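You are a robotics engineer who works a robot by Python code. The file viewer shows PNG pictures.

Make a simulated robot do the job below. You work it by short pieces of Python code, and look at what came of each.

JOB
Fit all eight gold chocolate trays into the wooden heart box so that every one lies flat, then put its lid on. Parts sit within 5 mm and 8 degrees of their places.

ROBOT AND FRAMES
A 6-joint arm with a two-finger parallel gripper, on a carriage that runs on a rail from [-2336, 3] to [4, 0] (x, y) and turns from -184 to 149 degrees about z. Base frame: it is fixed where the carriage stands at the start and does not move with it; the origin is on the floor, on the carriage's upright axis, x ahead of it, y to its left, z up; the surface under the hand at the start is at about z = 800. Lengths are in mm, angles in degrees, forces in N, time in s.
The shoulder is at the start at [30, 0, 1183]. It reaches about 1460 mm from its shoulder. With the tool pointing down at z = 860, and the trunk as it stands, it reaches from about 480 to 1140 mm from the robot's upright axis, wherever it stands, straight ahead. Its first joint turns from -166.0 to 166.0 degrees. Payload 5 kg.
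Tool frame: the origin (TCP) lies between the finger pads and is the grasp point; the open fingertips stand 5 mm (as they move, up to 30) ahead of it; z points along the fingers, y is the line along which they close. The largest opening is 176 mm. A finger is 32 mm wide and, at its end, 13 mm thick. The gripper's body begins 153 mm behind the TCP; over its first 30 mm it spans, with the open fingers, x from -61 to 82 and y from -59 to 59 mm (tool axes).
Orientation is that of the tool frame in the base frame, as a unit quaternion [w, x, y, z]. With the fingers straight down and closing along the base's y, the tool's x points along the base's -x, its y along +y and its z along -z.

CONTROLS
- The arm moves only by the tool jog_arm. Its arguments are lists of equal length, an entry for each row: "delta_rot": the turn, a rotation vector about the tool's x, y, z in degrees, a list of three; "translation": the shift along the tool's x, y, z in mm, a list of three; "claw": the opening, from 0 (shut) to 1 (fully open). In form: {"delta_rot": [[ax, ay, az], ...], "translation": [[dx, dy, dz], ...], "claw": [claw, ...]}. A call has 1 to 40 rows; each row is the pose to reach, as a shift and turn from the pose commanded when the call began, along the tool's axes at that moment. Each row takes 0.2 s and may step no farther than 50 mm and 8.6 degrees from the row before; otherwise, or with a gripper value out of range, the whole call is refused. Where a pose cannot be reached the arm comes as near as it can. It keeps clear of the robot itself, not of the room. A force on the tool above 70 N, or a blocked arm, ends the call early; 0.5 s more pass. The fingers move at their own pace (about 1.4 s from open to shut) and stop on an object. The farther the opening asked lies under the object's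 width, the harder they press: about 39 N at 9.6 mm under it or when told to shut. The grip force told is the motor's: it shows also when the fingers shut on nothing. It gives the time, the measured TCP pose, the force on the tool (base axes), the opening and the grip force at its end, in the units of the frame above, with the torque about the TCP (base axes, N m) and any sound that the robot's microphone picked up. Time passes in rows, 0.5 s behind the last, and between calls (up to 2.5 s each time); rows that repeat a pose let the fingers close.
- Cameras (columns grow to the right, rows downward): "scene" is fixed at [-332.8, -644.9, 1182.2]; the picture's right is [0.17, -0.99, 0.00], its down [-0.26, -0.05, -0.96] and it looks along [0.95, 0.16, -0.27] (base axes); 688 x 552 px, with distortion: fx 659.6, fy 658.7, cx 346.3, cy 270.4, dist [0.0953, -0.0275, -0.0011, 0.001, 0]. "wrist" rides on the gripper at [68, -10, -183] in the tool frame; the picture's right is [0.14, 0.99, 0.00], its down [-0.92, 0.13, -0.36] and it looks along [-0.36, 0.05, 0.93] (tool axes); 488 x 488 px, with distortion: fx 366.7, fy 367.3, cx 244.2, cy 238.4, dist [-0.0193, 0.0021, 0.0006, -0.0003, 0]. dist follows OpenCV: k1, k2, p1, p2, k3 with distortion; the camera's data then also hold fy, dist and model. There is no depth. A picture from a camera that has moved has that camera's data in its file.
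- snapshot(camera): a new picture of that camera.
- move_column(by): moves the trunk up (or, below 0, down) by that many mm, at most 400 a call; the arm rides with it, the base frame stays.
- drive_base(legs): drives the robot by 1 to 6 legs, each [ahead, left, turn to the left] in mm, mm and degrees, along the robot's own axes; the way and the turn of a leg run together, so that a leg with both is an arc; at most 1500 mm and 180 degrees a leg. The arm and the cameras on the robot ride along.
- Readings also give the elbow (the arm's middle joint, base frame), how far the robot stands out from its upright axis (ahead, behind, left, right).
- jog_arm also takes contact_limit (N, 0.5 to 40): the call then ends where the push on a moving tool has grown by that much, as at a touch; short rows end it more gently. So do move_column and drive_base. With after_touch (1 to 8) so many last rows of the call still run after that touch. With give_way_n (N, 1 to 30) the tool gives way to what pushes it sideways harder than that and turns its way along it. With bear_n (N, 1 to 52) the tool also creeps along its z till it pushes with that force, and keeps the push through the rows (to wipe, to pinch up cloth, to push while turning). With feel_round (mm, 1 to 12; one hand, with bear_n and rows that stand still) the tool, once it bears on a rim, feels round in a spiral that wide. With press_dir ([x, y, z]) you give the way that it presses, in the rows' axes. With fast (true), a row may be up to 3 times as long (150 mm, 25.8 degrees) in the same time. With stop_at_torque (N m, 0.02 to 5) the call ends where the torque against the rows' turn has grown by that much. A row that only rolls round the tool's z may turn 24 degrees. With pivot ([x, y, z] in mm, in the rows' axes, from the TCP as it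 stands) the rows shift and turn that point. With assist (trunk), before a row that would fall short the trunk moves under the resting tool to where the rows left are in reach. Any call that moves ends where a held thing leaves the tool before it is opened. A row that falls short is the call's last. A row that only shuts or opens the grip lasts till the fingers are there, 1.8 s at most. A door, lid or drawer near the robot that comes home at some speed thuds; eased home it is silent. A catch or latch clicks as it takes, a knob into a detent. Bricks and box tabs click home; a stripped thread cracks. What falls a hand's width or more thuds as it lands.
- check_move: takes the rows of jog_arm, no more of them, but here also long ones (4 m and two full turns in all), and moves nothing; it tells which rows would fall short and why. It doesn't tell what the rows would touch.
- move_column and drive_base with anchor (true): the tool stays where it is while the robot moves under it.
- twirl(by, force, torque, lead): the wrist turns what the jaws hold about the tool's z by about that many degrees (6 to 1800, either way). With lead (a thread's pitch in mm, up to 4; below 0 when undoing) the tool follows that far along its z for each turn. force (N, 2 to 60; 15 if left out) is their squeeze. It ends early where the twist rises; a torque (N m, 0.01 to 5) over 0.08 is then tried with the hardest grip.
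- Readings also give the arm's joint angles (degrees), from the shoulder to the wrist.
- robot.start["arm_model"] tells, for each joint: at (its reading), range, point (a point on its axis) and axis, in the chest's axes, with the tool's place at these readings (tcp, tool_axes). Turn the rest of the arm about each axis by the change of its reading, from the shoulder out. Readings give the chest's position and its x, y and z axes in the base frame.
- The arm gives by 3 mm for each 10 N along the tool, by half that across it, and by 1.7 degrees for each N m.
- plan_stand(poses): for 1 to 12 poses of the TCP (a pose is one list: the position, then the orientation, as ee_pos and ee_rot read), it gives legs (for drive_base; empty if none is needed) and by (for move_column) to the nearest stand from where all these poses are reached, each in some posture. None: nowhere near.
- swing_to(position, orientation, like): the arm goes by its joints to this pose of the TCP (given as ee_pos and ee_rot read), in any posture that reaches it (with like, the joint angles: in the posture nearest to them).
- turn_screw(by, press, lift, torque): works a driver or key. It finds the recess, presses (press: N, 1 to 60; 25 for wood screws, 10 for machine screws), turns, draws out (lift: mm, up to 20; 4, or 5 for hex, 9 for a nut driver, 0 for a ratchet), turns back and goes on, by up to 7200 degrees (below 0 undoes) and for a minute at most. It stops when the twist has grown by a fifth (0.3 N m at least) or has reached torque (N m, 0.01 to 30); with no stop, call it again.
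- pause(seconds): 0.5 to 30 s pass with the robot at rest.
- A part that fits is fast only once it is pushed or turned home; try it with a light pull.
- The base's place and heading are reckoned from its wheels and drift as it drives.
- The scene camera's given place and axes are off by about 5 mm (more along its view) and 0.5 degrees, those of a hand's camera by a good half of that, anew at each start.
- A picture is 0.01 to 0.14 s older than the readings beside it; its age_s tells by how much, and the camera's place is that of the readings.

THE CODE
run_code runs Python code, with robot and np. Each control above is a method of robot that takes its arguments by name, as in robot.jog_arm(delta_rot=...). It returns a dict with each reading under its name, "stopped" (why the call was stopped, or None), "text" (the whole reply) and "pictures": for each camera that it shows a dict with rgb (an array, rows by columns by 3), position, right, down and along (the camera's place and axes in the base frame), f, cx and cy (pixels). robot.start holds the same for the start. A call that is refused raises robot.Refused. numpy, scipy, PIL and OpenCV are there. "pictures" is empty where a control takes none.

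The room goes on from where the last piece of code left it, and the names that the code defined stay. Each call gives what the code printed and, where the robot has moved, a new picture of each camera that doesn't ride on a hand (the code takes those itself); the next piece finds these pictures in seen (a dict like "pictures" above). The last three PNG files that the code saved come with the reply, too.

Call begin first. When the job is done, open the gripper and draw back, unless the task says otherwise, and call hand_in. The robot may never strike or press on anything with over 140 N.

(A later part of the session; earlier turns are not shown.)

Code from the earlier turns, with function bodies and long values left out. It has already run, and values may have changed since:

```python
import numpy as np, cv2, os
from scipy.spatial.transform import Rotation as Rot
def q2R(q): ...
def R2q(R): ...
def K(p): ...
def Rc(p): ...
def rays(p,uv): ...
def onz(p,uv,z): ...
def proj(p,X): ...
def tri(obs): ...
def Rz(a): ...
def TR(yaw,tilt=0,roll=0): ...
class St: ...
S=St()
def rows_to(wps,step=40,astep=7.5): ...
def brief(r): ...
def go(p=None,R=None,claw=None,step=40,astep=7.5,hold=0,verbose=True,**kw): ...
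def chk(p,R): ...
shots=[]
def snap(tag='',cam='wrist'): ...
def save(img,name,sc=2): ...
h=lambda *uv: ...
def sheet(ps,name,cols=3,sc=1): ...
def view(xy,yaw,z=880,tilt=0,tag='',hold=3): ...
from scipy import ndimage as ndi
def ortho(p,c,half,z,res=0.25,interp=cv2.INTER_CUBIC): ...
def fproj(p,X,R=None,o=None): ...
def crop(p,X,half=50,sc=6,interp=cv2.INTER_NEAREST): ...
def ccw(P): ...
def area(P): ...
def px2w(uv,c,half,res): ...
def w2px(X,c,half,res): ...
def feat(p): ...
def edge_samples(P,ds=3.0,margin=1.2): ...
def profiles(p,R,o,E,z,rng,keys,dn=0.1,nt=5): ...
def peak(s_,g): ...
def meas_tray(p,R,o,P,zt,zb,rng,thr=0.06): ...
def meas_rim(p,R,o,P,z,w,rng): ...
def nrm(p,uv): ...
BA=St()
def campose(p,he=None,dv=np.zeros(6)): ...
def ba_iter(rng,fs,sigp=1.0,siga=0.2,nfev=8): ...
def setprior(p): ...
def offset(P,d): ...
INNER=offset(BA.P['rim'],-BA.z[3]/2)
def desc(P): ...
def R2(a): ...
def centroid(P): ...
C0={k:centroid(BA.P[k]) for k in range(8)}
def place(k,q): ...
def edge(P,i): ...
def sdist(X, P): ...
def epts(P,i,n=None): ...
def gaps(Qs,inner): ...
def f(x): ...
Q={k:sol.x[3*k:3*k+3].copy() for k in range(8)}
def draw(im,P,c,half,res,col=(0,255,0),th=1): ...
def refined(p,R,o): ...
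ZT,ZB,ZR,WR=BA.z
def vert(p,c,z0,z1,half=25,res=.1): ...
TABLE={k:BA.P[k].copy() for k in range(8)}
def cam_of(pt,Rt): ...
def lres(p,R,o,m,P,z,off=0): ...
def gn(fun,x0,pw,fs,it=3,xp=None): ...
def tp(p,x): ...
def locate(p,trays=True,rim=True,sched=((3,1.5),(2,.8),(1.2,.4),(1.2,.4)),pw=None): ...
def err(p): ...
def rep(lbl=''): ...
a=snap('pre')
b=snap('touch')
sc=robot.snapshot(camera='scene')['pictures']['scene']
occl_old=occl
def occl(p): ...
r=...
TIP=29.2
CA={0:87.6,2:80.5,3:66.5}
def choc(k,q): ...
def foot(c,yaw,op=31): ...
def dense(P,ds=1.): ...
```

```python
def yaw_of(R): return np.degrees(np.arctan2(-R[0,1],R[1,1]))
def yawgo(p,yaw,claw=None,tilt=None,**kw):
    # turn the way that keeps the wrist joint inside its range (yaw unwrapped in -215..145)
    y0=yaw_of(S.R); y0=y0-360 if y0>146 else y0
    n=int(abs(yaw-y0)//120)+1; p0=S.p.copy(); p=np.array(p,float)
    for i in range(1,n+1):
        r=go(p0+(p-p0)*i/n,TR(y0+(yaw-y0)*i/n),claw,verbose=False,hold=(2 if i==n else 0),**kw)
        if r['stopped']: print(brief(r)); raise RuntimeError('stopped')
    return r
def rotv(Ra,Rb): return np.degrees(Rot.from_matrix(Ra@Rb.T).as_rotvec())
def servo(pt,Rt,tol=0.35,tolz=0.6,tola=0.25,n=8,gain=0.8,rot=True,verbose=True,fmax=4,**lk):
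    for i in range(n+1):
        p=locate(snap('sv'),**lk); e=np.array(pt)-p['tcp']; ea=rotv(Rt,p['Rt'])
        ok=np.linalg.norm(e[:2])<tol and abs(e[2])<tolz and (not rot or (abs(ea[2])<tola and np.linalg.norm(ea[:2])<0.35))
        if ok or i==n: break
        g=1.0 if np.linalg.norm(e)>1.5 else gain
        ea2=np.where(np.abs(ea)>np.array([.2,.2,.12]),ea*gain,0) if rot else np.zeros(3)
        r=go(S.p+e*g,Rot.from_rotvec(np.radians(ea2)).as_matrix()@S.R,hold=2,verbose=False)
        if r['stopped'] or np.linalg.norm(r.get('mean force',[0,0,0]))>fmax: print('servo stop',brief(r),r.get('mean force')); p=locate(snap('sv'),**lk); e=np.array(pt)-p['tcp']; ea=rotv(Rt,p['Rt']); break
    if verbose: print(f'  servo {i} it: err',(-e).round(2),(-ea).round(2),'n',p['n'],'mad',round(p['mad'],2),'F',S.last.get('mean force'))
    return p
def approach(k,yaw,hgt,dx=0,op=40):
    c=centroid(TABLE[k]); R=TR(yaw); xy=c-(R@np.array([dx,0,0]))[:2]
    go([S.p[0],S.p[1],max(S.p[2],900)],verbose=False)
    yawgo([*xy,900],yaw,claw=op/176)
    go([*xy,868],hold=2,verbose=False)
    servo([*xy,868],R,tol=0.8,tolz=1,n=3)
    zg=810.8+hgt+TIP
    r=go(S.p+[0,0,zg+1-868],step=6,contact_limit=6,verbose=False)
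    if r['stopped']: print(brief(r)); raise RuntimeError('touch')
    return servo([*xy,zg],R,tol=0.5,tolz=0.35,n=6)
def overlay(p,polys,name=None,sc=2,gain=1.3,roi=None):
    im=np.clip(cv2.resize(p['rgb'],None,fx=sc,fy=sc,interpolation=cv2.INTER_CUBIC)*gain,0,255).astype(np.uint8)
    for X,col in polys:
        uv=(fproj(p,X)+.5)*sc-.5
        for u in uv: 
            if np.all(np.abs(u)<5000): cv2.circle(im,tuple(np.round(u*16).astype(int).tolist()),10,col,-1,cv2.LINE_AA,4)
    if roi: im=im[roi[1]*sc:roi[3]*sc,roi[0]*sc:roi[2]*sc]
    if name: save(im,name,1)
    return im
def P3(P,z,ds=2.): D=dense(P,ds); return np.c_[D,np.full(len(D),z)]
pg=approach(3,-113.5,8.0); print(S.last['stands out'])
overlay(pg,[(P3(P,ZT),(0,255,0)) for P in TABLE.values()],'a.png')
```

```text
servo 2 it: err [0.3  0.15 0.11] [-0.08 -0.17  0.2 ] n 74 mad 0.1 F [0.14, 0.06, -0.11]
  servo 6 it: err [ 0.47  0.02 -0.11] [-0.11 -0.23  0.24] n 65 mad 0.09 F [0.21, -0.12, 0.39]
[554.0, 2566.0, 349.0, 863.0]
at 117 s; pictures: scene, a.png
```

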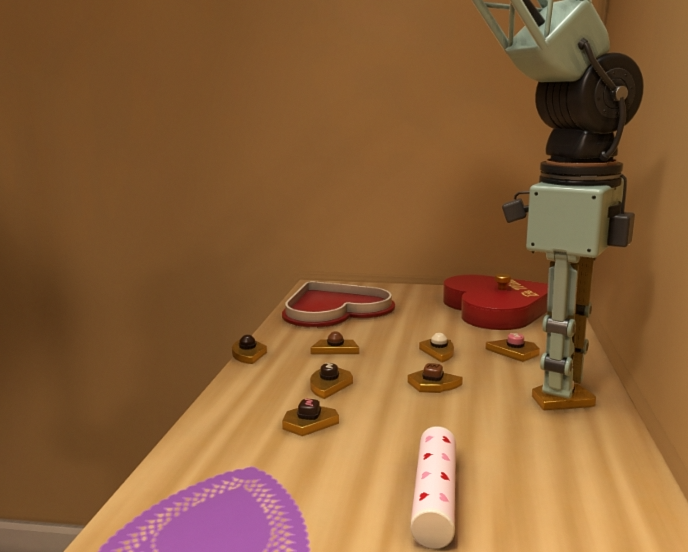

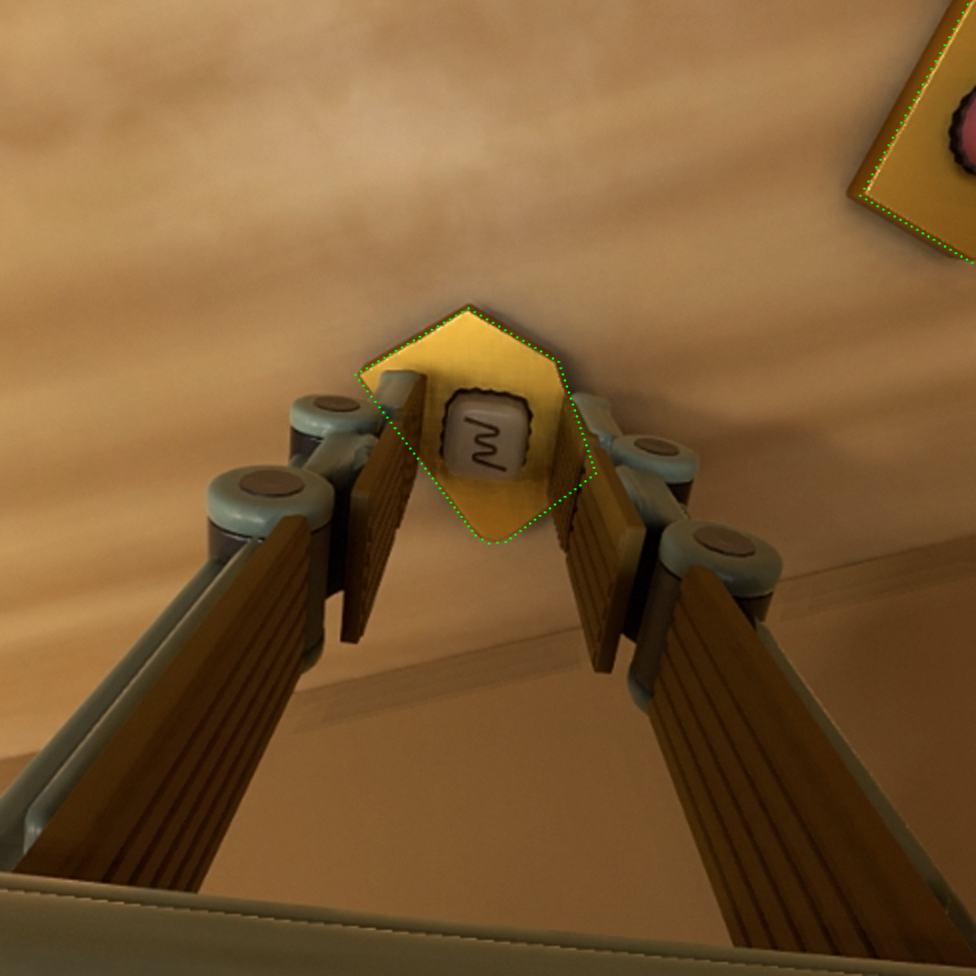

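```python
def shut(w0=27,w1=17.5):
    go(claw=w0/176,hold=1,verbose=False)
    for w in np.arange(w0-3.2,w1-0.1,-3.2):
        r=go(claw=w/176,hold=1,verbose=False); print('  ask',round(w,1),'open',r['opening'],'gf',r['finger_force'],r.get('mean force'))
    return r
# held pose: G=(pt,Rt) tool pose in the tray's own frame (= its first pose on the table)
def gmove(k,G,x):
    c=np.r_[C0[k],815.]; Rd=Rot.from_rotvec(np.radians(x[3:6])).as_matrix()
    return c+x[:3]+Rd@(G[0]-c),Rd@G[1]
def fit_held(ps,k,G,pw=None,sched=((3,1.5),(2,.8),(1.2,.4),(1.2,.4))):
    pw=np.array([1/1.5,1/1.5,1/.25,1/.4,1/.4,1/3.]) if pw is None else pw; x=np.zeros(6); P=BA.P[k]
    for rng,fs in sched:
        R,o=cam_of(*gmove(k,G,x)); M=[]
        for p in ps:
            m=meas_tray(p,R,o,P,ZT,ZB,rng); m['ray']=nrm(p,m['uv']); M.append((p,m))
        def fun(x):
            R,o=cam_of(*gmove(k,G,x)); return np.concatenate([lres(p,R,o,m,P,np.where(m['near'],ZB,ZT)) for p,m in M])
        x,r,cov=gn(fun,x,pw,fs)
    print('  held fit x',x.round(2),'sd',np.sqrt(np.diag(cov)).round(2),'n',len(r),'mad',np.median(np.abs(r)).round(2))
    return gmove(k,G,x)
def held_pts(k,G,pt,Rt,z,ds=2.):
    X=P3(BA.P[k],z,ds); return (X-G[0])@G[1]@Rt.T+pt
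def show_held(p,k,G,**kw):
    q=dict(p); refined(q,*cam_of(*G)); return overlay(q,[(P3(BA.P[k],ZT),(0,255,0)),(P3(BA.P[k],ZB,4),(0,200,255))],**kw)
shut()
p1=locate(snap('shut')); print(p1['tcp'].round(2),p1['n'],p1['mad'])
G=(p1['tcp'].copy(),p1['Rt'].copy()); G1=fit_held([p1],3,G)
TABLE.pop(3)
go(S.p+[0,0,20],step=5,hold=2); p2=snap('lift'); G=fit_held([p2],3,G1)
sheet([show_held(p1,3,G1,sc=4,roi=(160,130,330,300)),show_held(p2,3,G,sc=4,roi=(160,130,330,300))],'a.png',2)
```

```text
ask 23.8 open 23.9 gf 0.6 [0.01, -0.11, 0.04]
  ask 20.6 open 23.0 gf 10.0 [0.0, -0.12, 0.09]
  ask 17.4 open 23.0 gf 17.5 [0.16, 0.0, -0.16]
[ 483.41 -791.38  848.45] 57 0.16096153729846804
  held fit x [-0.21  0.2   0.01 -0.05 -0.    0.21] sd [0.12 0.13 0.24 0.38 0.39 0.26] n 29 mad 0.09
t=121.2 pos=[484.2, -790.6, 866.6] yaw=-113.26 zax=[-0.0006, -0.0028, -1.0] F=[0.6, -0.4, 0.5] M=[-0.04, 0.0, 0.02] open=23.0 gf=17.9 stop=None
  held fit x [ 0.51  0.51  0.08 -0.14  0.   -1.32] sd [0.16 0.14 0.25 0.39 0.4  0.33] n 28 mad 0.31
at 121 s; pictures: scene, a.png
```

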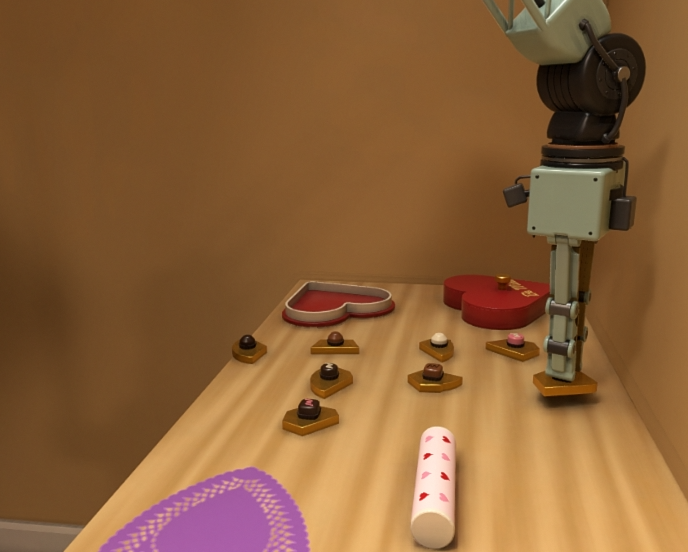

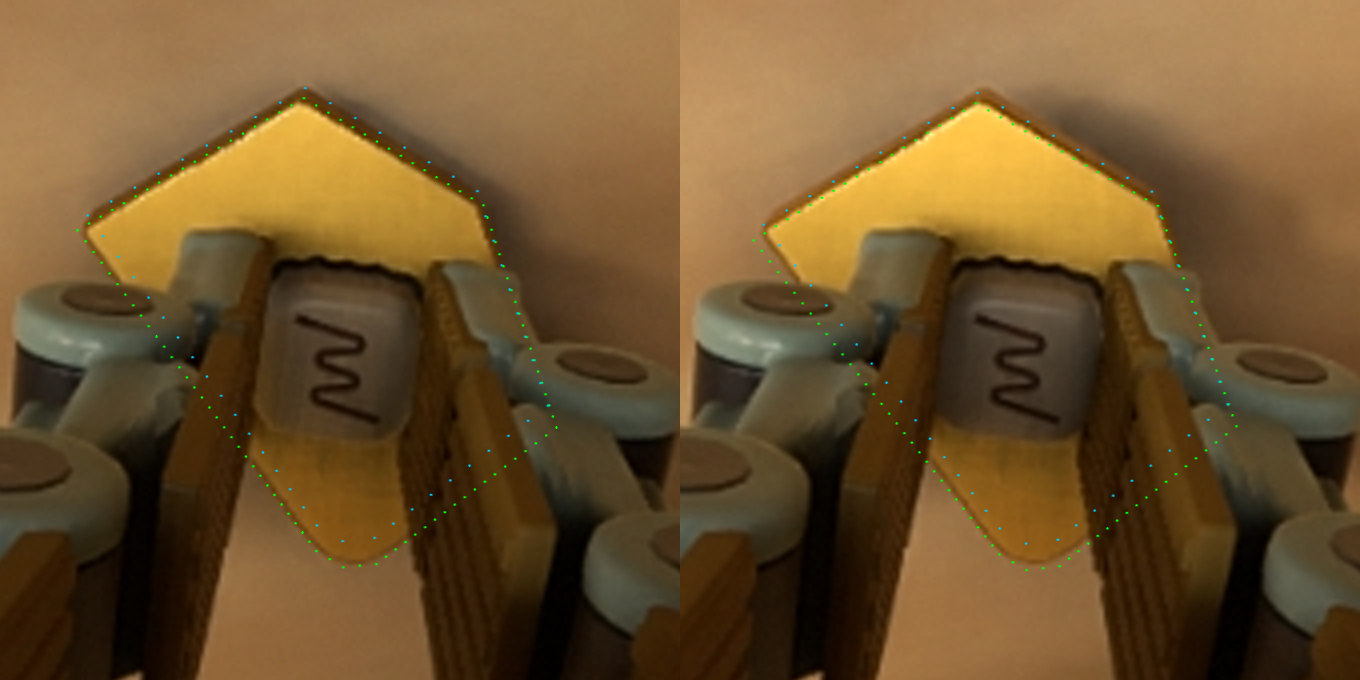

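```python
def meas_top(p,R,o,P,z,rng,thr=0.12,off=-0.7,ds=2.0):
    E=edge_samples(P,ds,1.8); E[:,1:3]+=E[:,3:5]*off
    if ((np.array([*P.mean(0),z])-o)@R[:,2])<50: return None
    uvc=fproj(p,[[*P.mean(0),z]],R,o)[0]
    if not(-60<uvc[0]<548 and -60<uvc[1]<500): return None
    s_,(f,),bad=profiles(p,R,o,E,np.full(len(E),z),rng+.6,['Gc'])
    g=-ndi.gaussian_filter1d(f,2,axis=1,order=1)*10/(ndi.maximum_filter1d(f,15,axis=1)+5)
    d,v,ok=peak(s_[6:-6],g[:,6:-6]); ok&=~bad&(v>thr)
    X=np.c_[E[:,1:3]+E[:,3:5]*d[:,None],np.full(len(E),z)]
    sl=np.sum((o[:2]-E[:,1:3])*E[:,3:5],1)/(o[2]-z)
    return dict(e=E[ok,0].astype(int),uv=fproj(p,X,R,o)[ok],d=d[ok],v=v[ok],sl=sl[ok],n=E[ok,3:5],xy=E[ok,1:3])
rows=[]
for p in BA.V:
    for k in range(8):
        m=meas_top(p,Rc(p),p['position'],BA.P[k],810.8,1.2)
        if m is not None and len(m['d']): rows.append(np.c_[m['d'],m['v'],m['sl']])
D=np.vstack(rows)
for lo,hi in [(.12,.2),(.2,.3),(.3,.45),(.45,2)]:
    s=''
    for a_,b_ in [(-.6,-.3),(-.3,-.15),(-.15,0),(0,.15),(.15,.3),(.3,.6)]:
        m=(D[:,1]>lo)&(D[:,1]<=hi)&(D[:,2]>a_)&(D[:,2]<=b_)
        s+=f' | {np.median(D[m,0]):.2f}±{1.48*np.median(np.abs(D[m,0]-np.median(D[m,0]))):.2f} ({m.sum()})' if m.sum()>3 else ' | -'
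    print(lo,hi,s)
```

```text
0.12 0.2  | -0.65±0.17 (171) | -0.49±0.15 (98) | -0.48±0.27 (127) | -0.24±0.41 (43) | -0.07±0.43 (39) | 0.30±0.45 (113)
0.2 0.3  | -0.59±0.14 (276) | -0.45±0.14 (105) | -0.40±0.22 (96) | -0.08±0.29 (91) | 0.15±0.23 (81) | 0.31±0.34 (172)
0.3 0.45  | -0.51±0.10 (509) | -0.44±0.19 (171) | -0.31±0.24 (254) | -0.00±0.23 (186) | 0.15±0.28 (229) | 0.46±0.28 (309)
0.45 2  | -0.42±0.12 (239) | -0.31±0.13 (395) | -0.29±0.11 (1842) | -0.06±0.22 (776) | 0.08±0.22 (532) | 0.26±0.29 (940)
at 121 s; pictures: none, as the robot has not moved
```

```python
R,o=cam_of(*G1)
for p in (p1,p2):
    m=meas_tray(p,R,o,BA.P[3],ZT,ZB,2); print(list(zip(m['e'].tolist(),m['d'].round(1).tolist())))
    m=meas_top(p,R,o,BA.P[3],810.8,2); print('top',list(zip(m['e'].tolist(),(m['d']-np.interp(m['sl'],[-0.45,-0.22,-0.07,0.07,0.22,0.45],[-0.5,-0.38,-0.29,-0.05,0.12,0.33])).round(1).tolist())))
f=feat(p2)['gold'][130:300,160:330]; f1=feat(p1)['gold'][130:300,160:330]
save(np.clip(np.hstack([f1,f])*350,0,255).astype(np.uint8),'a.png',5)
```

```text
[(0, -0.1), (1, -0.3), (3, -0.0), (4, -0.1), (4, -0.0), (4, 0.0), (4, 0.0), (4, -0.9), (4, 0.0), (4, 0.1), (4, -1.1), (4, 0.1), (5, 0.0), (5, -0.1), (5, 0.0), (5, 0.0), (5, 0.1), (5, -0.6), (5, 0.0), (5, -0.1), (5, -0.0), (5, -0.1), (5, 0.0), (5, -0.0), (6, 0.0), (6, 0.1), (6, 0.1), (6, 0.1), (6, -0.1)]
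top [(1, -0.2), (3, -0.3), (3, -0.3), (4, 0.0), (4, 0.1), (4, 0.1), (4, 0.1), (4, 0.1), (4, 0.0), (4, 0.1), (4, 0.1), (4, 0.1), (4, 0.0), (4, 0.1), (4, 0.0), (4, 0.0), (5, 0.6), (5, 0.5), (5, 0.5), (5, 0.5), (5, 0.3), (5, 0.3), (5, 0.3), (5, 0.2), (5, 0.3), (5, 0.5), (5, 0.4), (5, 0.4), (5, 0.5), (5, 0.4), (5, 0.3), (5, 0.4), (5, 0.2), (5, 0.2), (6, 0.1), (6, 0.1), (6, 0.1), (6, 0.0), (6, 0.1), (6, 0.2), (6, 0.0), (6, 0.0)]
[(0, -0.2), (1, -0.3), (3, -0.1), (4, -1.0), (4, -1.1), (4, -1.0), (4, -1.1), (4, -1.1), (4, -1.1), (4, -1.1), (4, -1.2), (4, -1.1), (5, -0.1), (5, -0.3), (5, -0.1), (5, -0.5), (5, -0.7), (5, -0.8), (5, -0.5), (5, -0.5), (5, -0.2), (5, -0.5), (5, -0.0), (5, -0.7), (6, 0.1), (6, 0.0), (6, -0.1), (6, 0.0), (6, -0.1)]
top [(0, -0.1), (1, -0.2), (3, -0.3), (3, -0.3), (4, 0.0), (4, 0.1), (4, 0.0), (4, 0.0), (4, 0.1), (4, -0.0), (4, 0.1), (4, 0.1), (4, 0.0), (4, 0.0), (4, 0.0), (4, -0.0), (4, 0.0), (5, 0.5), (5, 0.5), (5, 0.5), (5, 0.5), (5, 0.3), (5, 0.2), (5, 0.3), (5, 0.2), (5, 0.2), (5, 0.4), (5, 0.4), (5, 0.4), (5, 0.4), (5, 0.4), (5, 0.3), (5, 0.3), (5, 0.2), (5, 0.2), (6, 0.1), (6, 0.0), (6, 0.0), (6, -0.0), (6, 0.0), (6, 0.1), (6, 0.0), (6, -0.0)]
at 121 s; pictures: a.png
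```

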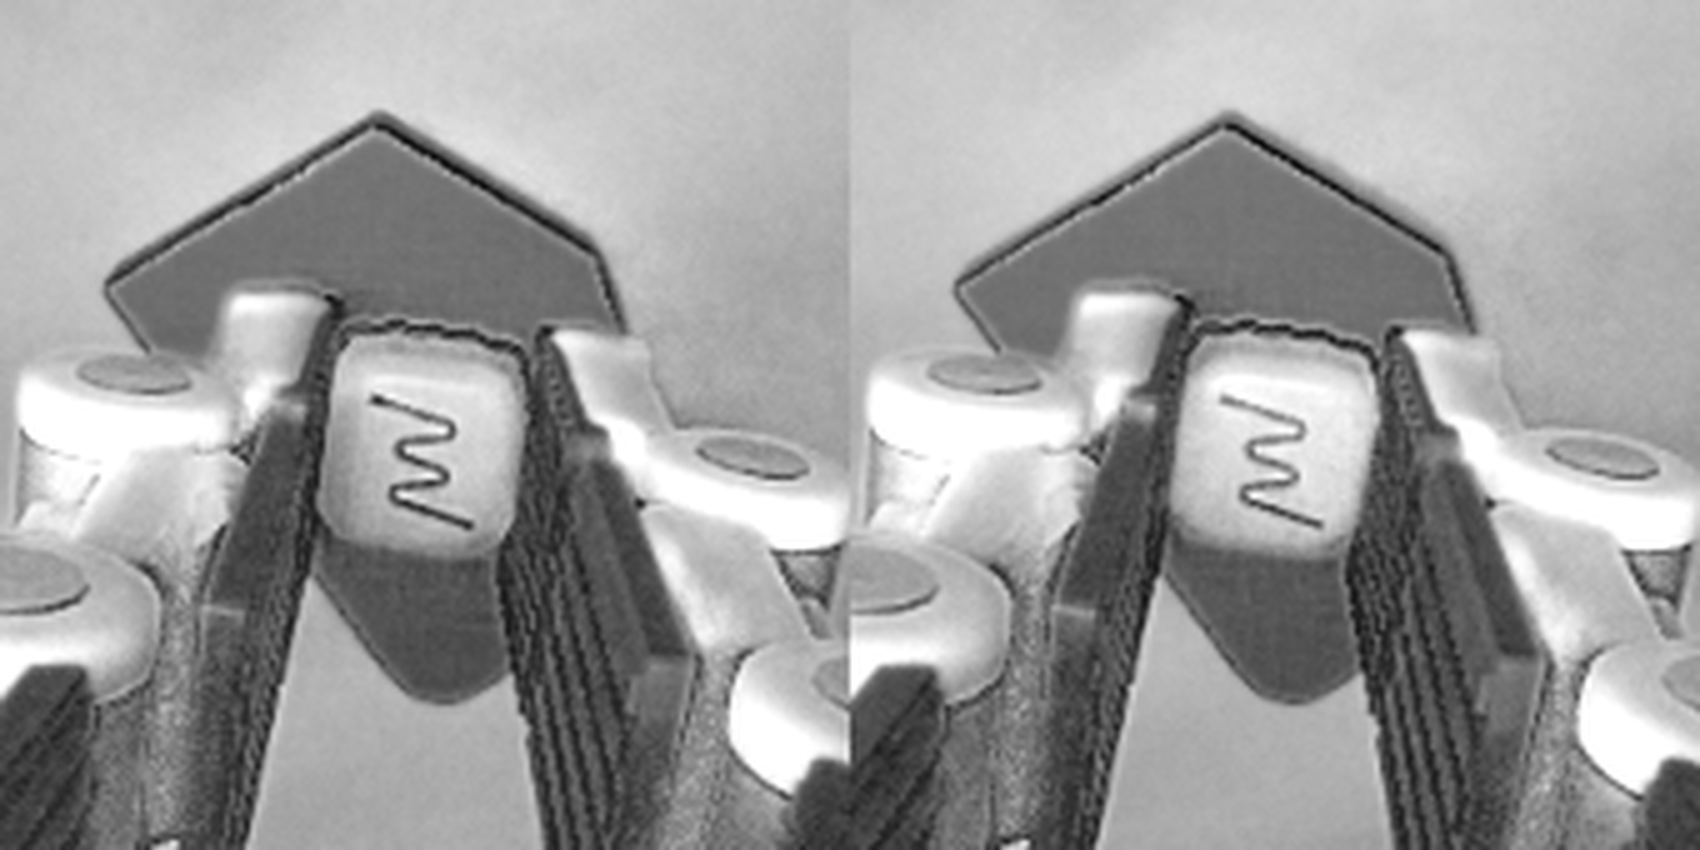

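```python
ZF=7.5
def tool_for(k,G,q,dz):
    Rq=Rz(q[2]); return np.r_[q[:2],0]+Rq@(G[0]-np.r_[C0[k],0])+[0,0,dz],Rq@G[1]
def tray_pose(k,G,pt,Rt):
    Rq=Rt@G[1].T; c=pt+Rq@(np.r_[C0[k],800.]-G[0]); return np.r_[c[:2],np.degrees(np.arctan2(Rq[1,0],Rq[0,0]))],c[2]-800,Rq[:2,2]*57.3
def unw(y): y=(y+180)%360-180; return y-360 if y>146 else y
PLACED={}
def show_box(p,k=None,G=None,name='a.png',sc=3,roi=(60,40,430,400),gain=1.5):
    L=[(P3(INNER,ZR),(255,0,255))]
    for j,q in PLACED.items(): L.append((P3(place(j,q),ZT+ZF),(0,255,255)))
    if k is not None: L.append((held_pts(k,G,p['tcp'],p['Rt'],ZT),(0,255,0)))
    return overlay(p,L,name,sc,gain,roi)
def topres(p,k,G):
    R,o=cam_of(*G); m=meas_top(p,R,o,BA.P[k],810.8,1.5); d=m['d']-np.interp(m['sl'],[-0.45,-0.22,-0.07,0.07,0.22,0.45],[-0.5,-0.38,-0.29,-0.05,0.12,0.33])
    return {int(e):(round(float(np.median(d[m['e']==e])),2),int((m['e']==e).sum())) for e in np.unique(m['e'])}
G=G1; k=3
go([S.p[0],S.p[1],915],verbose=False); go([600,-600,915],verbose=False)
q=Q[3]+[-1.5,-1.5,0]
pt,Rt=tool_for(k,G,q,28)
yawgo([pt[0],pt[1],915],unw(yaw_of(Rt)))
go(pt+[0,0,4],Rt,step=15,hold=2)
p=servo(pt,Rt); print(tray_pose(k,G,p['tcp'],p['Rt']),p['x'].round(2),topres(p,k,G)); show_box(p,k,G);
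```

```text
t=130.6 pos=[858.5, -399.9, 880.1] yaw=37.81 zax=[-0.0064, 0.0063, -1.0] F=[-0.2, 0.1, 0.5] M=[0.01, 0.03, -0.02] open=17.4 gf=0.1 stop=None
  servo 3 it: err [-0.05  0.16 -0.47] [0.11 0.11 0.16] n 116 mad 0.09 F [-0.23, 0.35, -0.42]
(array([ 858.57937451, -399.8205592 ,  150.94608348]), np.float64(27.533735583357952), array([ 0.10583958, -0.10845789])) [ 0.35  0.13  0.5   0.   -0.03 -0.01] {0: (1.37, 1), 1: (0.76, 1)}
at 133 s; pictures: scene, a.png
```

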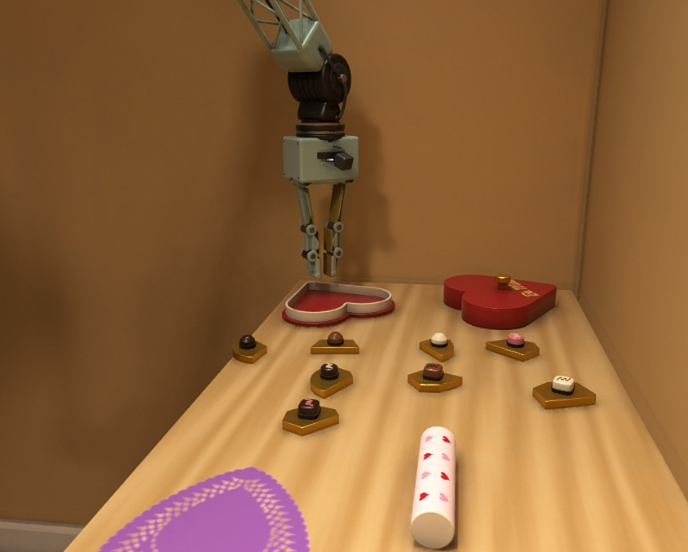

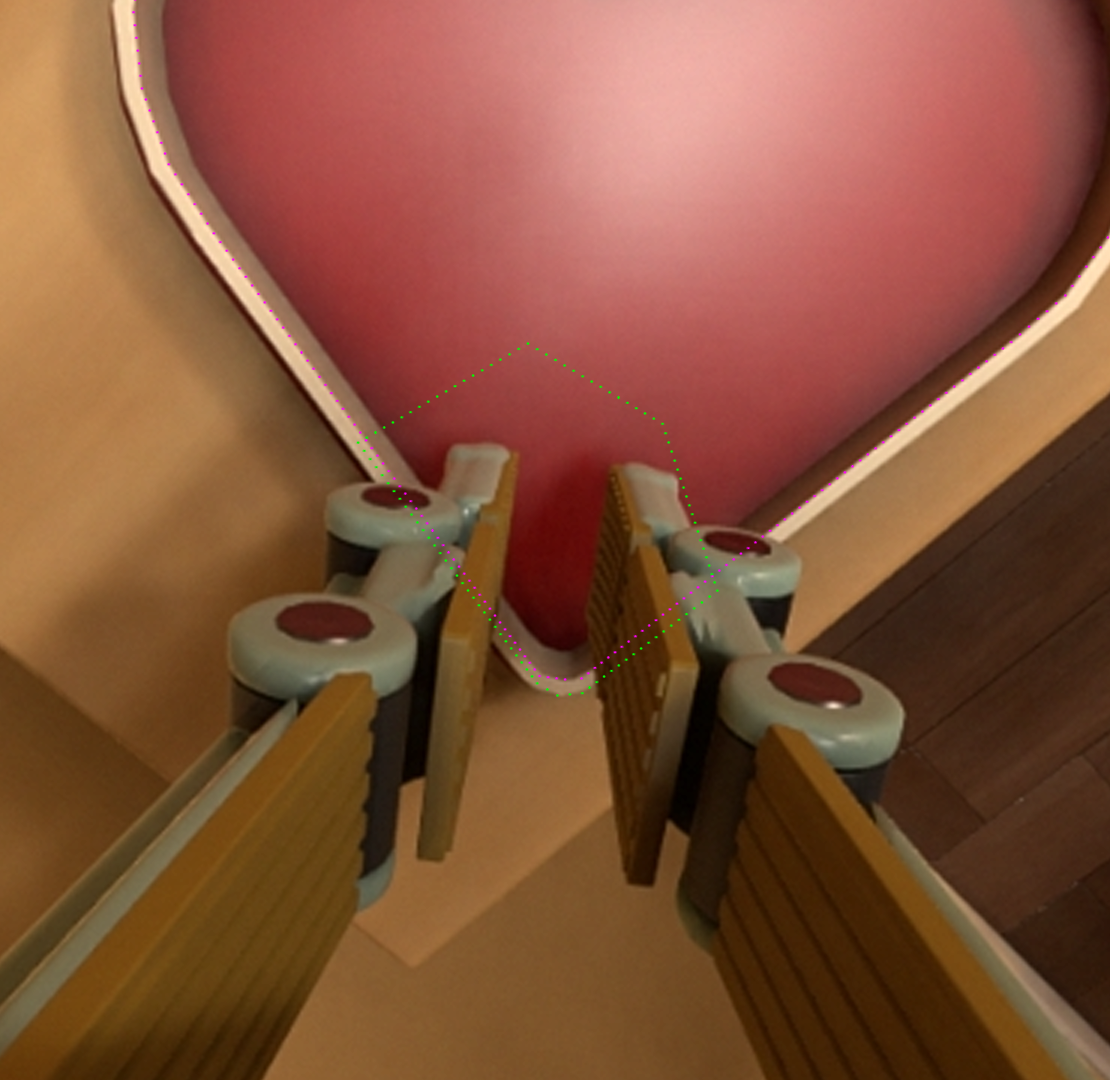

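```python
go_raw=go
def go(*a,allow=False,**kw):
    r=go_raw(*a,**kw)
    if r.get('sound') or 'sound' in r['text'] or 'heard' in r['text']: print('SOUND',r['text'][-200:])
    if r['stopped'] and not allow: print(brief(r)); raise RuntimeError('stopped: '+str(r['stopped']))
    return r
go([S.p[0],S.p[1],915],verbose=False)
yawgo([600,-600,915],-113.5,claw=40/176)
go([484,-760,885],hold=2)
TABLE.pop(3,None)
p=locate(snap('T3again')); print(p['n'],p['mad'])
overlay(p,[(P3(BA.P[3],ZT),(0,255,0))],'a.png',4,1.2,(140,130,340,330));
save(seen['scene']['rgb'][350:430,510:620],'b.png',8)
```

```text
t=140.6 pos=[480.7, -760.1, 882.9] yaw=-113.67 zax=[0.0011, -0.0017, -1.0] F=[-0.3, -0.4, -1.0] M=[0.02, -0.02, 0.0] open=39.6 gf=0.0 stop=None
57 0.09607095836474586
at 141 s; pictures: scene, a.png, b.png
```

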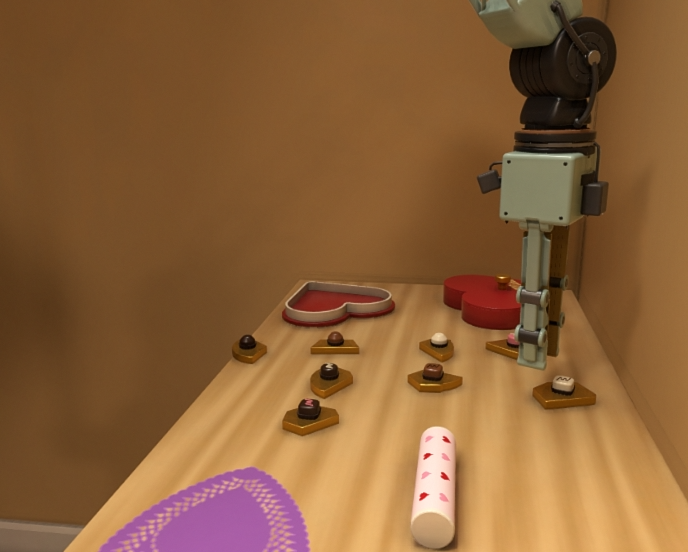

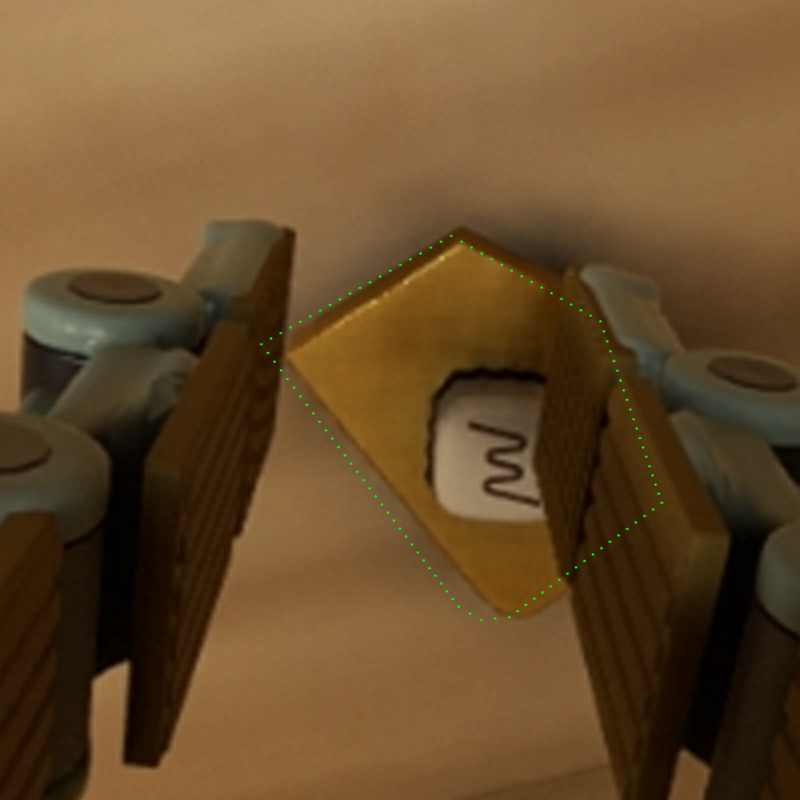

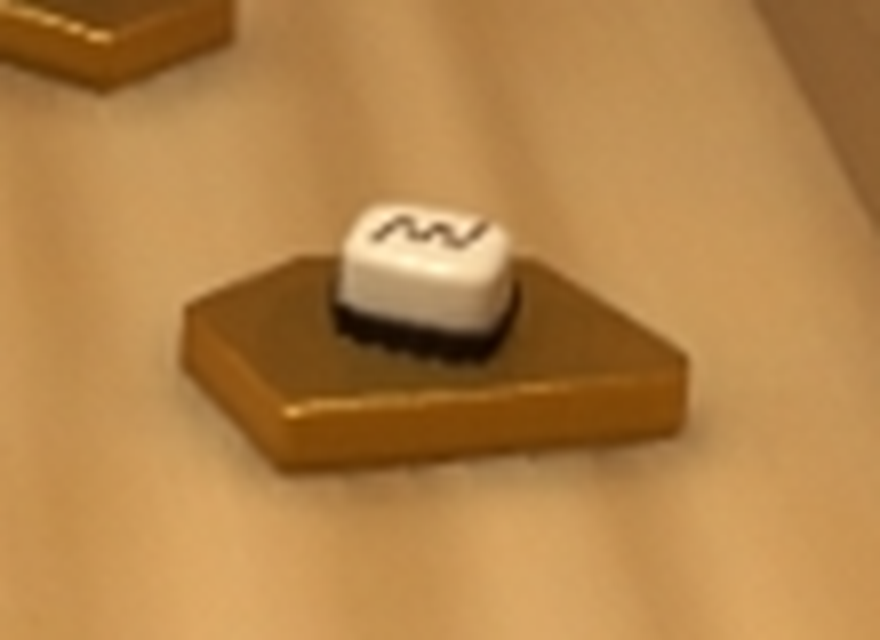

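```python
go([484,-700,950],verbose=False)
yawgo([300,-620,1020],0,claw=24/176)
go([-20,-600,1090],hold=2)
sc=robot.snapshot(camera='scene')['pictures']['scene']
save(crop(sc,S.p+[0,0,5],90,6,cv2.INTER_CUBIC),'a.png',1)
```

```text
t=147.8 pos=[-20.7, -602.3, 1086.2] yaw=0.11 zax=[0.004, 0.0, -1.0] F=[0.2, 0.3, -0.3] M=[0.0, 0.0, 0.01] open=23.7 gf=0.0 stop=None
at 148 s; pictures: scene, a.png
```

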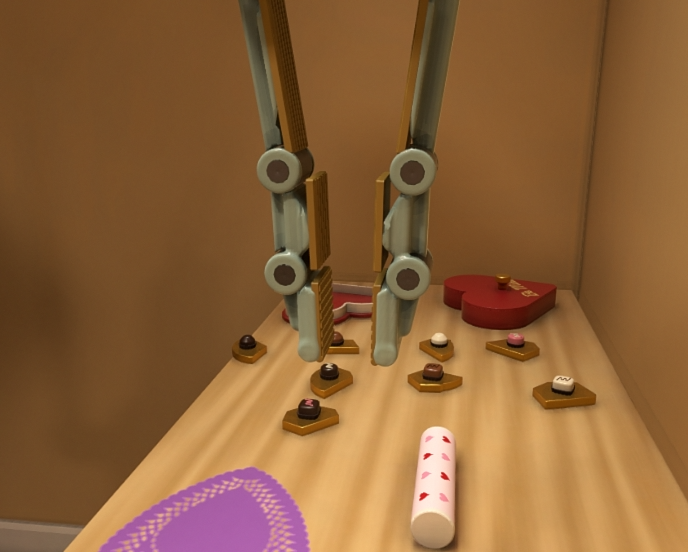

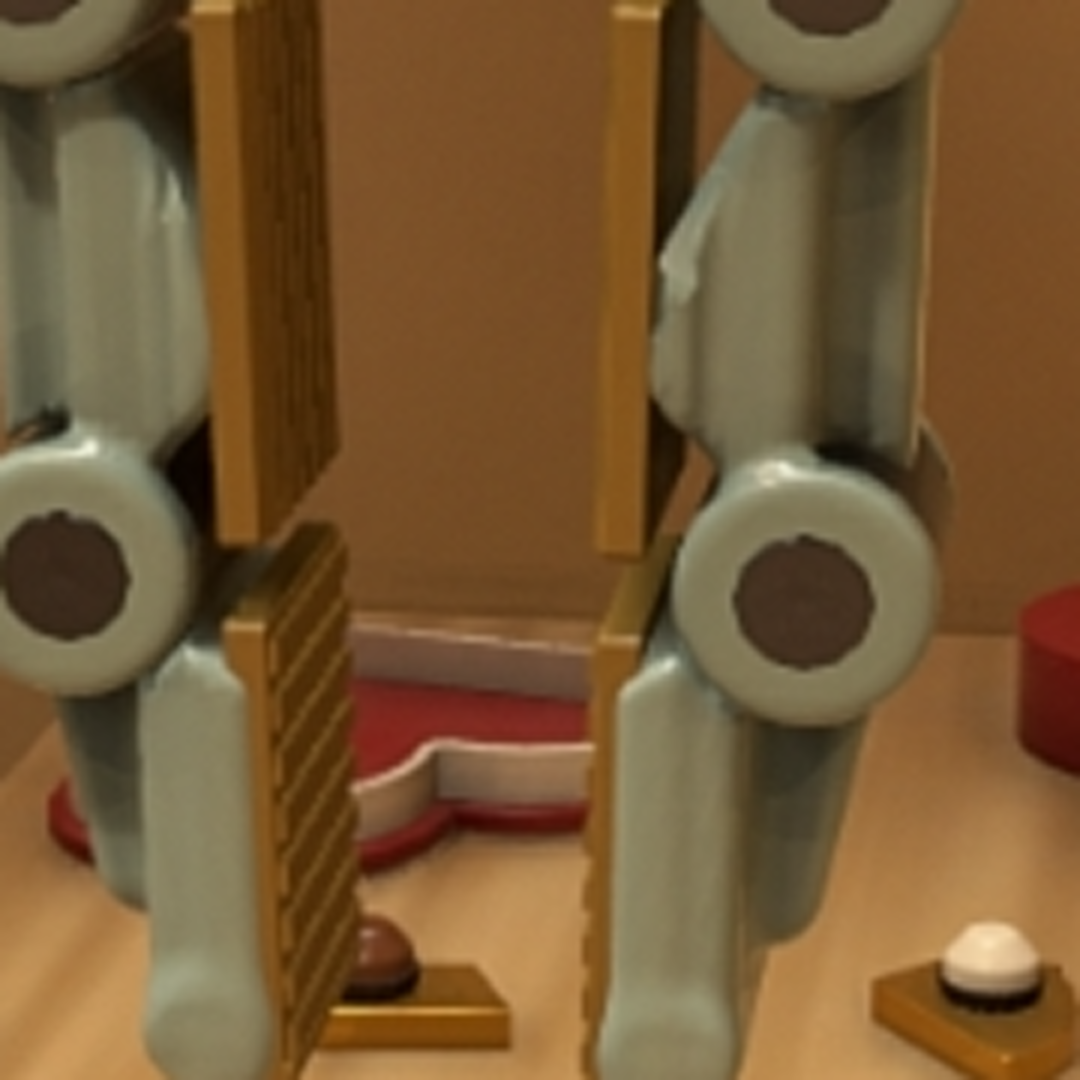

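```python
def fit_tray(ps,k,q0,dz=0,sched=((5,2),(3,1.5),(2,.8),(1.2,.4),(1.2,.4))):
    q=np.array(q0,float)
    for rng,fs in sched:
        M=[]
        for p in ps:
            m=meas_tray(p,Rc(p),p['position'],place(k,q),ZT+dz,ZB+dz,rng)
            if m is not None and len(m['e']): m['ray']=nrm(p,m['uv']); M.append((p,m))
        fun=lambda x:np.concatenate([lres(p,Rc(p),p['position'],m,place(k,q+x),np.where(m['near'],ZB,ZT)+dz) for p,m in M])
        x,r,cov=gn(fun,np.zeros(3),np.array([.1,.1,.1]),fs); q=q+x
    print('  tray',k,q.round(2),'n',len(r),'mad',np.median(np.abs(r)).round(2)); return q
go([300,-620,1020],verbose=False)
yawgo([484,-700,920],-113.5,claw=1.0)
go([484,-720,880],hold=4,verbose=False)
p=locate(snap('T3b')); print(p['n'],p['mad'])
q3=fit_tray([p],3,[*C0[3]+[2,0],0]); TABLE[3]=place(3,q3)
go(claw=40/176,hold=5,verbose=False)
pg=approach(3,-113.5+q3[2],14.0)
for hgt in (14,11,8,5,2.5):
    zg=810.8+hgt+TIP
    go([S.p[0],S.p[1],S.p[2]+zg-pg['tcp'][2]],hold=2,verbose=False)
    go(claw=27/176,hold=2,verbose=False)
    r=go(claw=20/176,hold=4,verbose=False); pg=locate(snap('probe')); print('h',(pg['tcp'][2]-810.8-TIP).round(1),r['opening'],r['finger_force'],r['mean force'])
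    go(claw=32/176,hold=2,verbose=False)
```

```text
110 0.10950846171724526
  tray 3 [ 487.71 -792.65    3.05] n 62 mad 0.12
  servo 1 it: err [-0.52  0.4   0.26] [0.07 0.17 0.01] n 77 mad 0.15 F [-0.09, 0.09, -0.14]
  servo 4 it: err [ 0.01 -0.02  0.27] [0.09 0.17 0.03] n 71 mad 0.16 F [-0.05, -0.3, -0.31]
h 15.0 22.5 5.3 [-0.04, -0.14, 1.75]
h 9.8 23.1 10.0 [-0.14, 0.07, -0.12]
h 6.5 23.0 11.7 [-0.05, -0.07, -0.05]
h 6.4 23.7 12.0 [-0.13, 0.01, 0.16]
h 4.2 23.9 10.1 [-0.11, 0.06, 0.02]
at 186 s; pictures: scene
```

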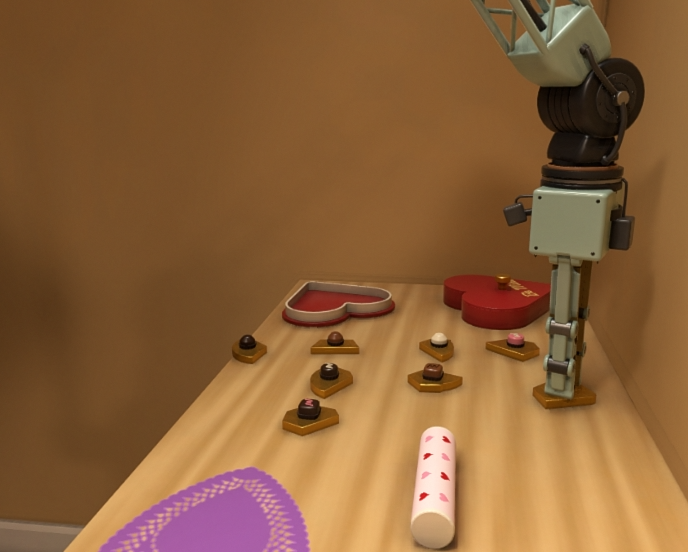

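```python
def tmpl(p,roi=(150,140,340,290)): return cv2.GaussianBlur(feat(p)['Gc'],(0,0),.7)[roi[1]:roi[3],roi[0]:roi[2]]
go(claw=40/176,hold=2,verbose=False)
go(S.p+[0,0,30],step=10,hold=2,verbose=False)
T3=TABLE.pop(3); p=locate(snap('T3c')); q3=fit_tray([p],3,q3); TABLE[3]=place(3,q3)
pg=approach(3,-113.5+q3[2],7.5)
shut(27,14.2)
def G_from(k,q,pt,Rt):
    Ri=Rz(-q[2]); return Ri@(pt-np.r_[q[:2],0])+np.r_[C0[k],0],Ri@Rt
p1=locate(snap('shut')); print(p1['tcp'].round(2),pg['tcp'].round(2),p1['ee_pos'],p1['n'],p1['mad'])
G1=fit_held([p1],3,G_from(3,q3,p1['tcp'],p1['Rt'])); TABLE.pop(3)
print(topres(p1,3,G1))
r=go(S.p+[0,0,4],step=2,hold=4); print(r['mean force'],topres(snap('l'),3,G1))
S.last=r=robot.pause(seconds=4); print(brief(r),topres(snap('l'),3,G1))
for i in range(2):
    go(S.p+[0,0,8],verbose=False); go(S.p+[0,0,-8],hold=2); print(topres(snap('l'),3,G1))
show_held(shots[-1],3,G1,name='a.png',sc=4,roi=(160,130,330,300));
```

```text
tray 3 [ 489.02 -793.69    3.33] n 43 mad 0.14
  servo 2 it: err [ 0.42  0.36 -0.24] [ 0.14 -0.11 -0.05] n 78 mad 0.13 F [-0.35, 0.32, -0.65]
  servo 6 it: err [-0.47  0.01  0.25] [ 0.2  -0.04 -0.05] n 69 mad 0.11 F [-0.03, 0.04, -0.03]
  ask 23.8 open 24.0 gf 0.3 [0.24, -0.16, -0.23]
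  ask 20.6 open 23.1 gf 9.7 [0.14, 0.08, 0.26]
  ask 17.4 open 23.1 gf 17.9 [0.16, 0.1, -0.35]
  ask 14.2 open 23.1 gf 30.1 [0.3, 0.2, -0.3]
[ 488.63 -793.72  847.68] [ 488.55 -793.68  847.75] [ 488.8 -793.8  847.7] 61 0.1019201151823662
  held fit x [ 0.02  0.02  0.08 -0.07  0.05  0.23] sd [0.13 0.13 0.24 0.39 0.39 0.28] n 30 mad 0.13
{0: (-0.21, 1), 1: (-0.3, 1), 3: (-0.28, 2), 4: (0.17, 13), 5: (0.45, 18), 6: (0.01, 9)}
t=202.6 pos=[488.0, -792.7, 849.3] yaw=-110.36 zax=[0.0033, 0.0023, -1.0] F=[-1.1, -0.1, 0.3] M=[-0.01, -0.02, -0.02] open=23.1 gf=29.5 stop=None
[0.16, -0.2, 0.16] {0: (-0.24, 1), 1: (-0.31, 1), 3: (-0.29, 2), 4: (0.16, 13), 5: (0.44, 18), 6: (-0.0, 9)}
t=206.6 pos=[488.0, -792.7, 849.3] yaw=-110.36 zax=[0.0033, 0.0023, -1.0] F=[0.6, 0.4, -1.6] M=[0.03, 0.0, -0.01] open=23.1 gf=29.7 stop=None {0: (-0.28, 1), 1: (-0.31, 1), 3: (-0.28, 2), 4: (0.16, 13), 5: (0.44, 18), 6: (0.03, 9)}
t=208.2 pos=[486.4, -793.1, 850.5] yaw=-110.36 zax=[0.0011, -0.0016, -1.0] F=[0.4, -0.5, -0.8] M=[-0.01, 0.0, 0.0] open=23.1 gf=29.5 stop=None
{0: (-0.22, 1), 1: (-0.31, 1), 3: (-0.29, 2), 4: (0.16, 13), 5: (0.44, 18), 6: (0.03, 9)}
t=209.7 pos=[487.9, -795.5, 851.3] yaw=-110.36 zax=[0.0011, -0.0016, -1.0] F=[-0.2, 0.2, 0.8] M=[0.06, 0.02, 0.01] open=23.1 gf=29.7 stop=None
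{0: (-0.27, 1), 1: (-0.29, 1), 3: (-0.29, 2), 4: (0.15, 13), 5: (0.44, 18), 6: (0.03, 9)}
at 210 s; pictures: scene, a.png
```

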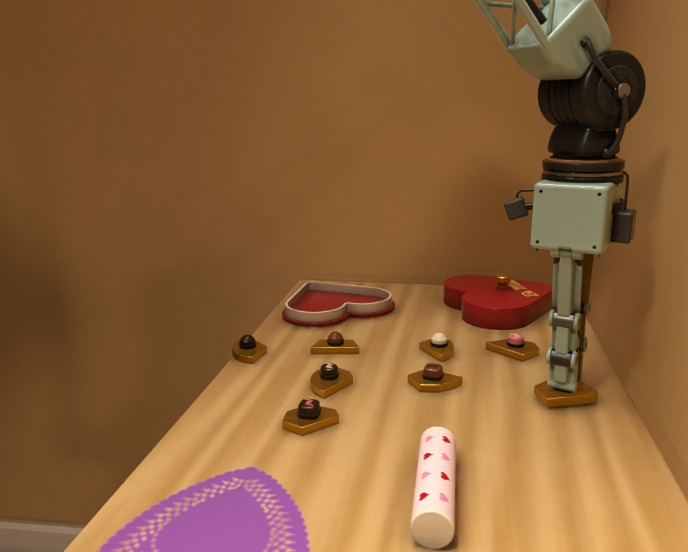

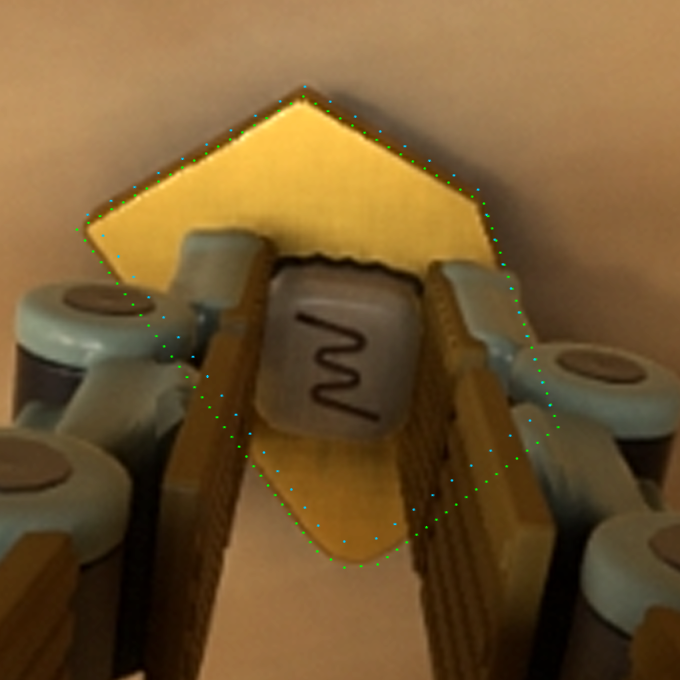

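```python
G=G1;k=3
def held_ok():
    assert S.last['finger_force']>8, 'lost: '+brief(S.last)
go([S.p[0],S.p[1],892],step=8,hold=1); held_ok()
go([560,-700,892],step=15,verbose=False); held_ok()
go([565,-555,892],step=15,verbose=False); held_ok()
q=Q[3]+[-1.5,-1.5,0]
pt,Rt=tool_for(k,G,q,28)
yawgo([700,-520,892],-40,step=15,astep=5); held_ok()
yawgo([pt[0],pt[1],892],unw(yaw_of(Rt)),step=15,astep=5); held_ok()
go(pt+[0,0,3],Rt,step=6,hold=2)
p=servo(pt,Rt); print(tray_pose(k,G,p['tcp'],p['Rt']),p['x'].round(2),topres(p,k,G)); show_box(p,k,G);
```

```text
t=211.5 pos=[486.7, -793.6, 891.6] yaw=-110.36 zax=[0.0023, -0.0033, -1.0] F=[0.6, 0.3, 0.0] M=[0.04, 0.0, 0.02] open=23.1 gf=29.8 stop=None
t=224.5 pos=[860.4, -396.8, 879.7] yaw=37.81 zax=[0.0032, -0.0031, -1.0] F=[0.3, 0.4, 0.2] M=[-0.01, -0.03, -0.02] open=23.1 gf=29.9 stop=None
  servo 8 it: err [ 0.19 -0.37  0.54] [-0.14 -0.31 -0.29] n 112 mad 0.09 F [-0.38, -0.42, -0.33]
(array([ 859.16171962, -400.55243547,  150.49056724]), np.float64(28.53411542085655), array([-0.30515603,  0.13913947])) [ 0.47 -0.45 -0.7  -0.03 -0.09  0.02] {3: (-0.12, 2), 4: (0.38, 13), 5: (0.37, 18), 6: (0.99, 9)}
at 230 s; pictures: scene, a.png
```

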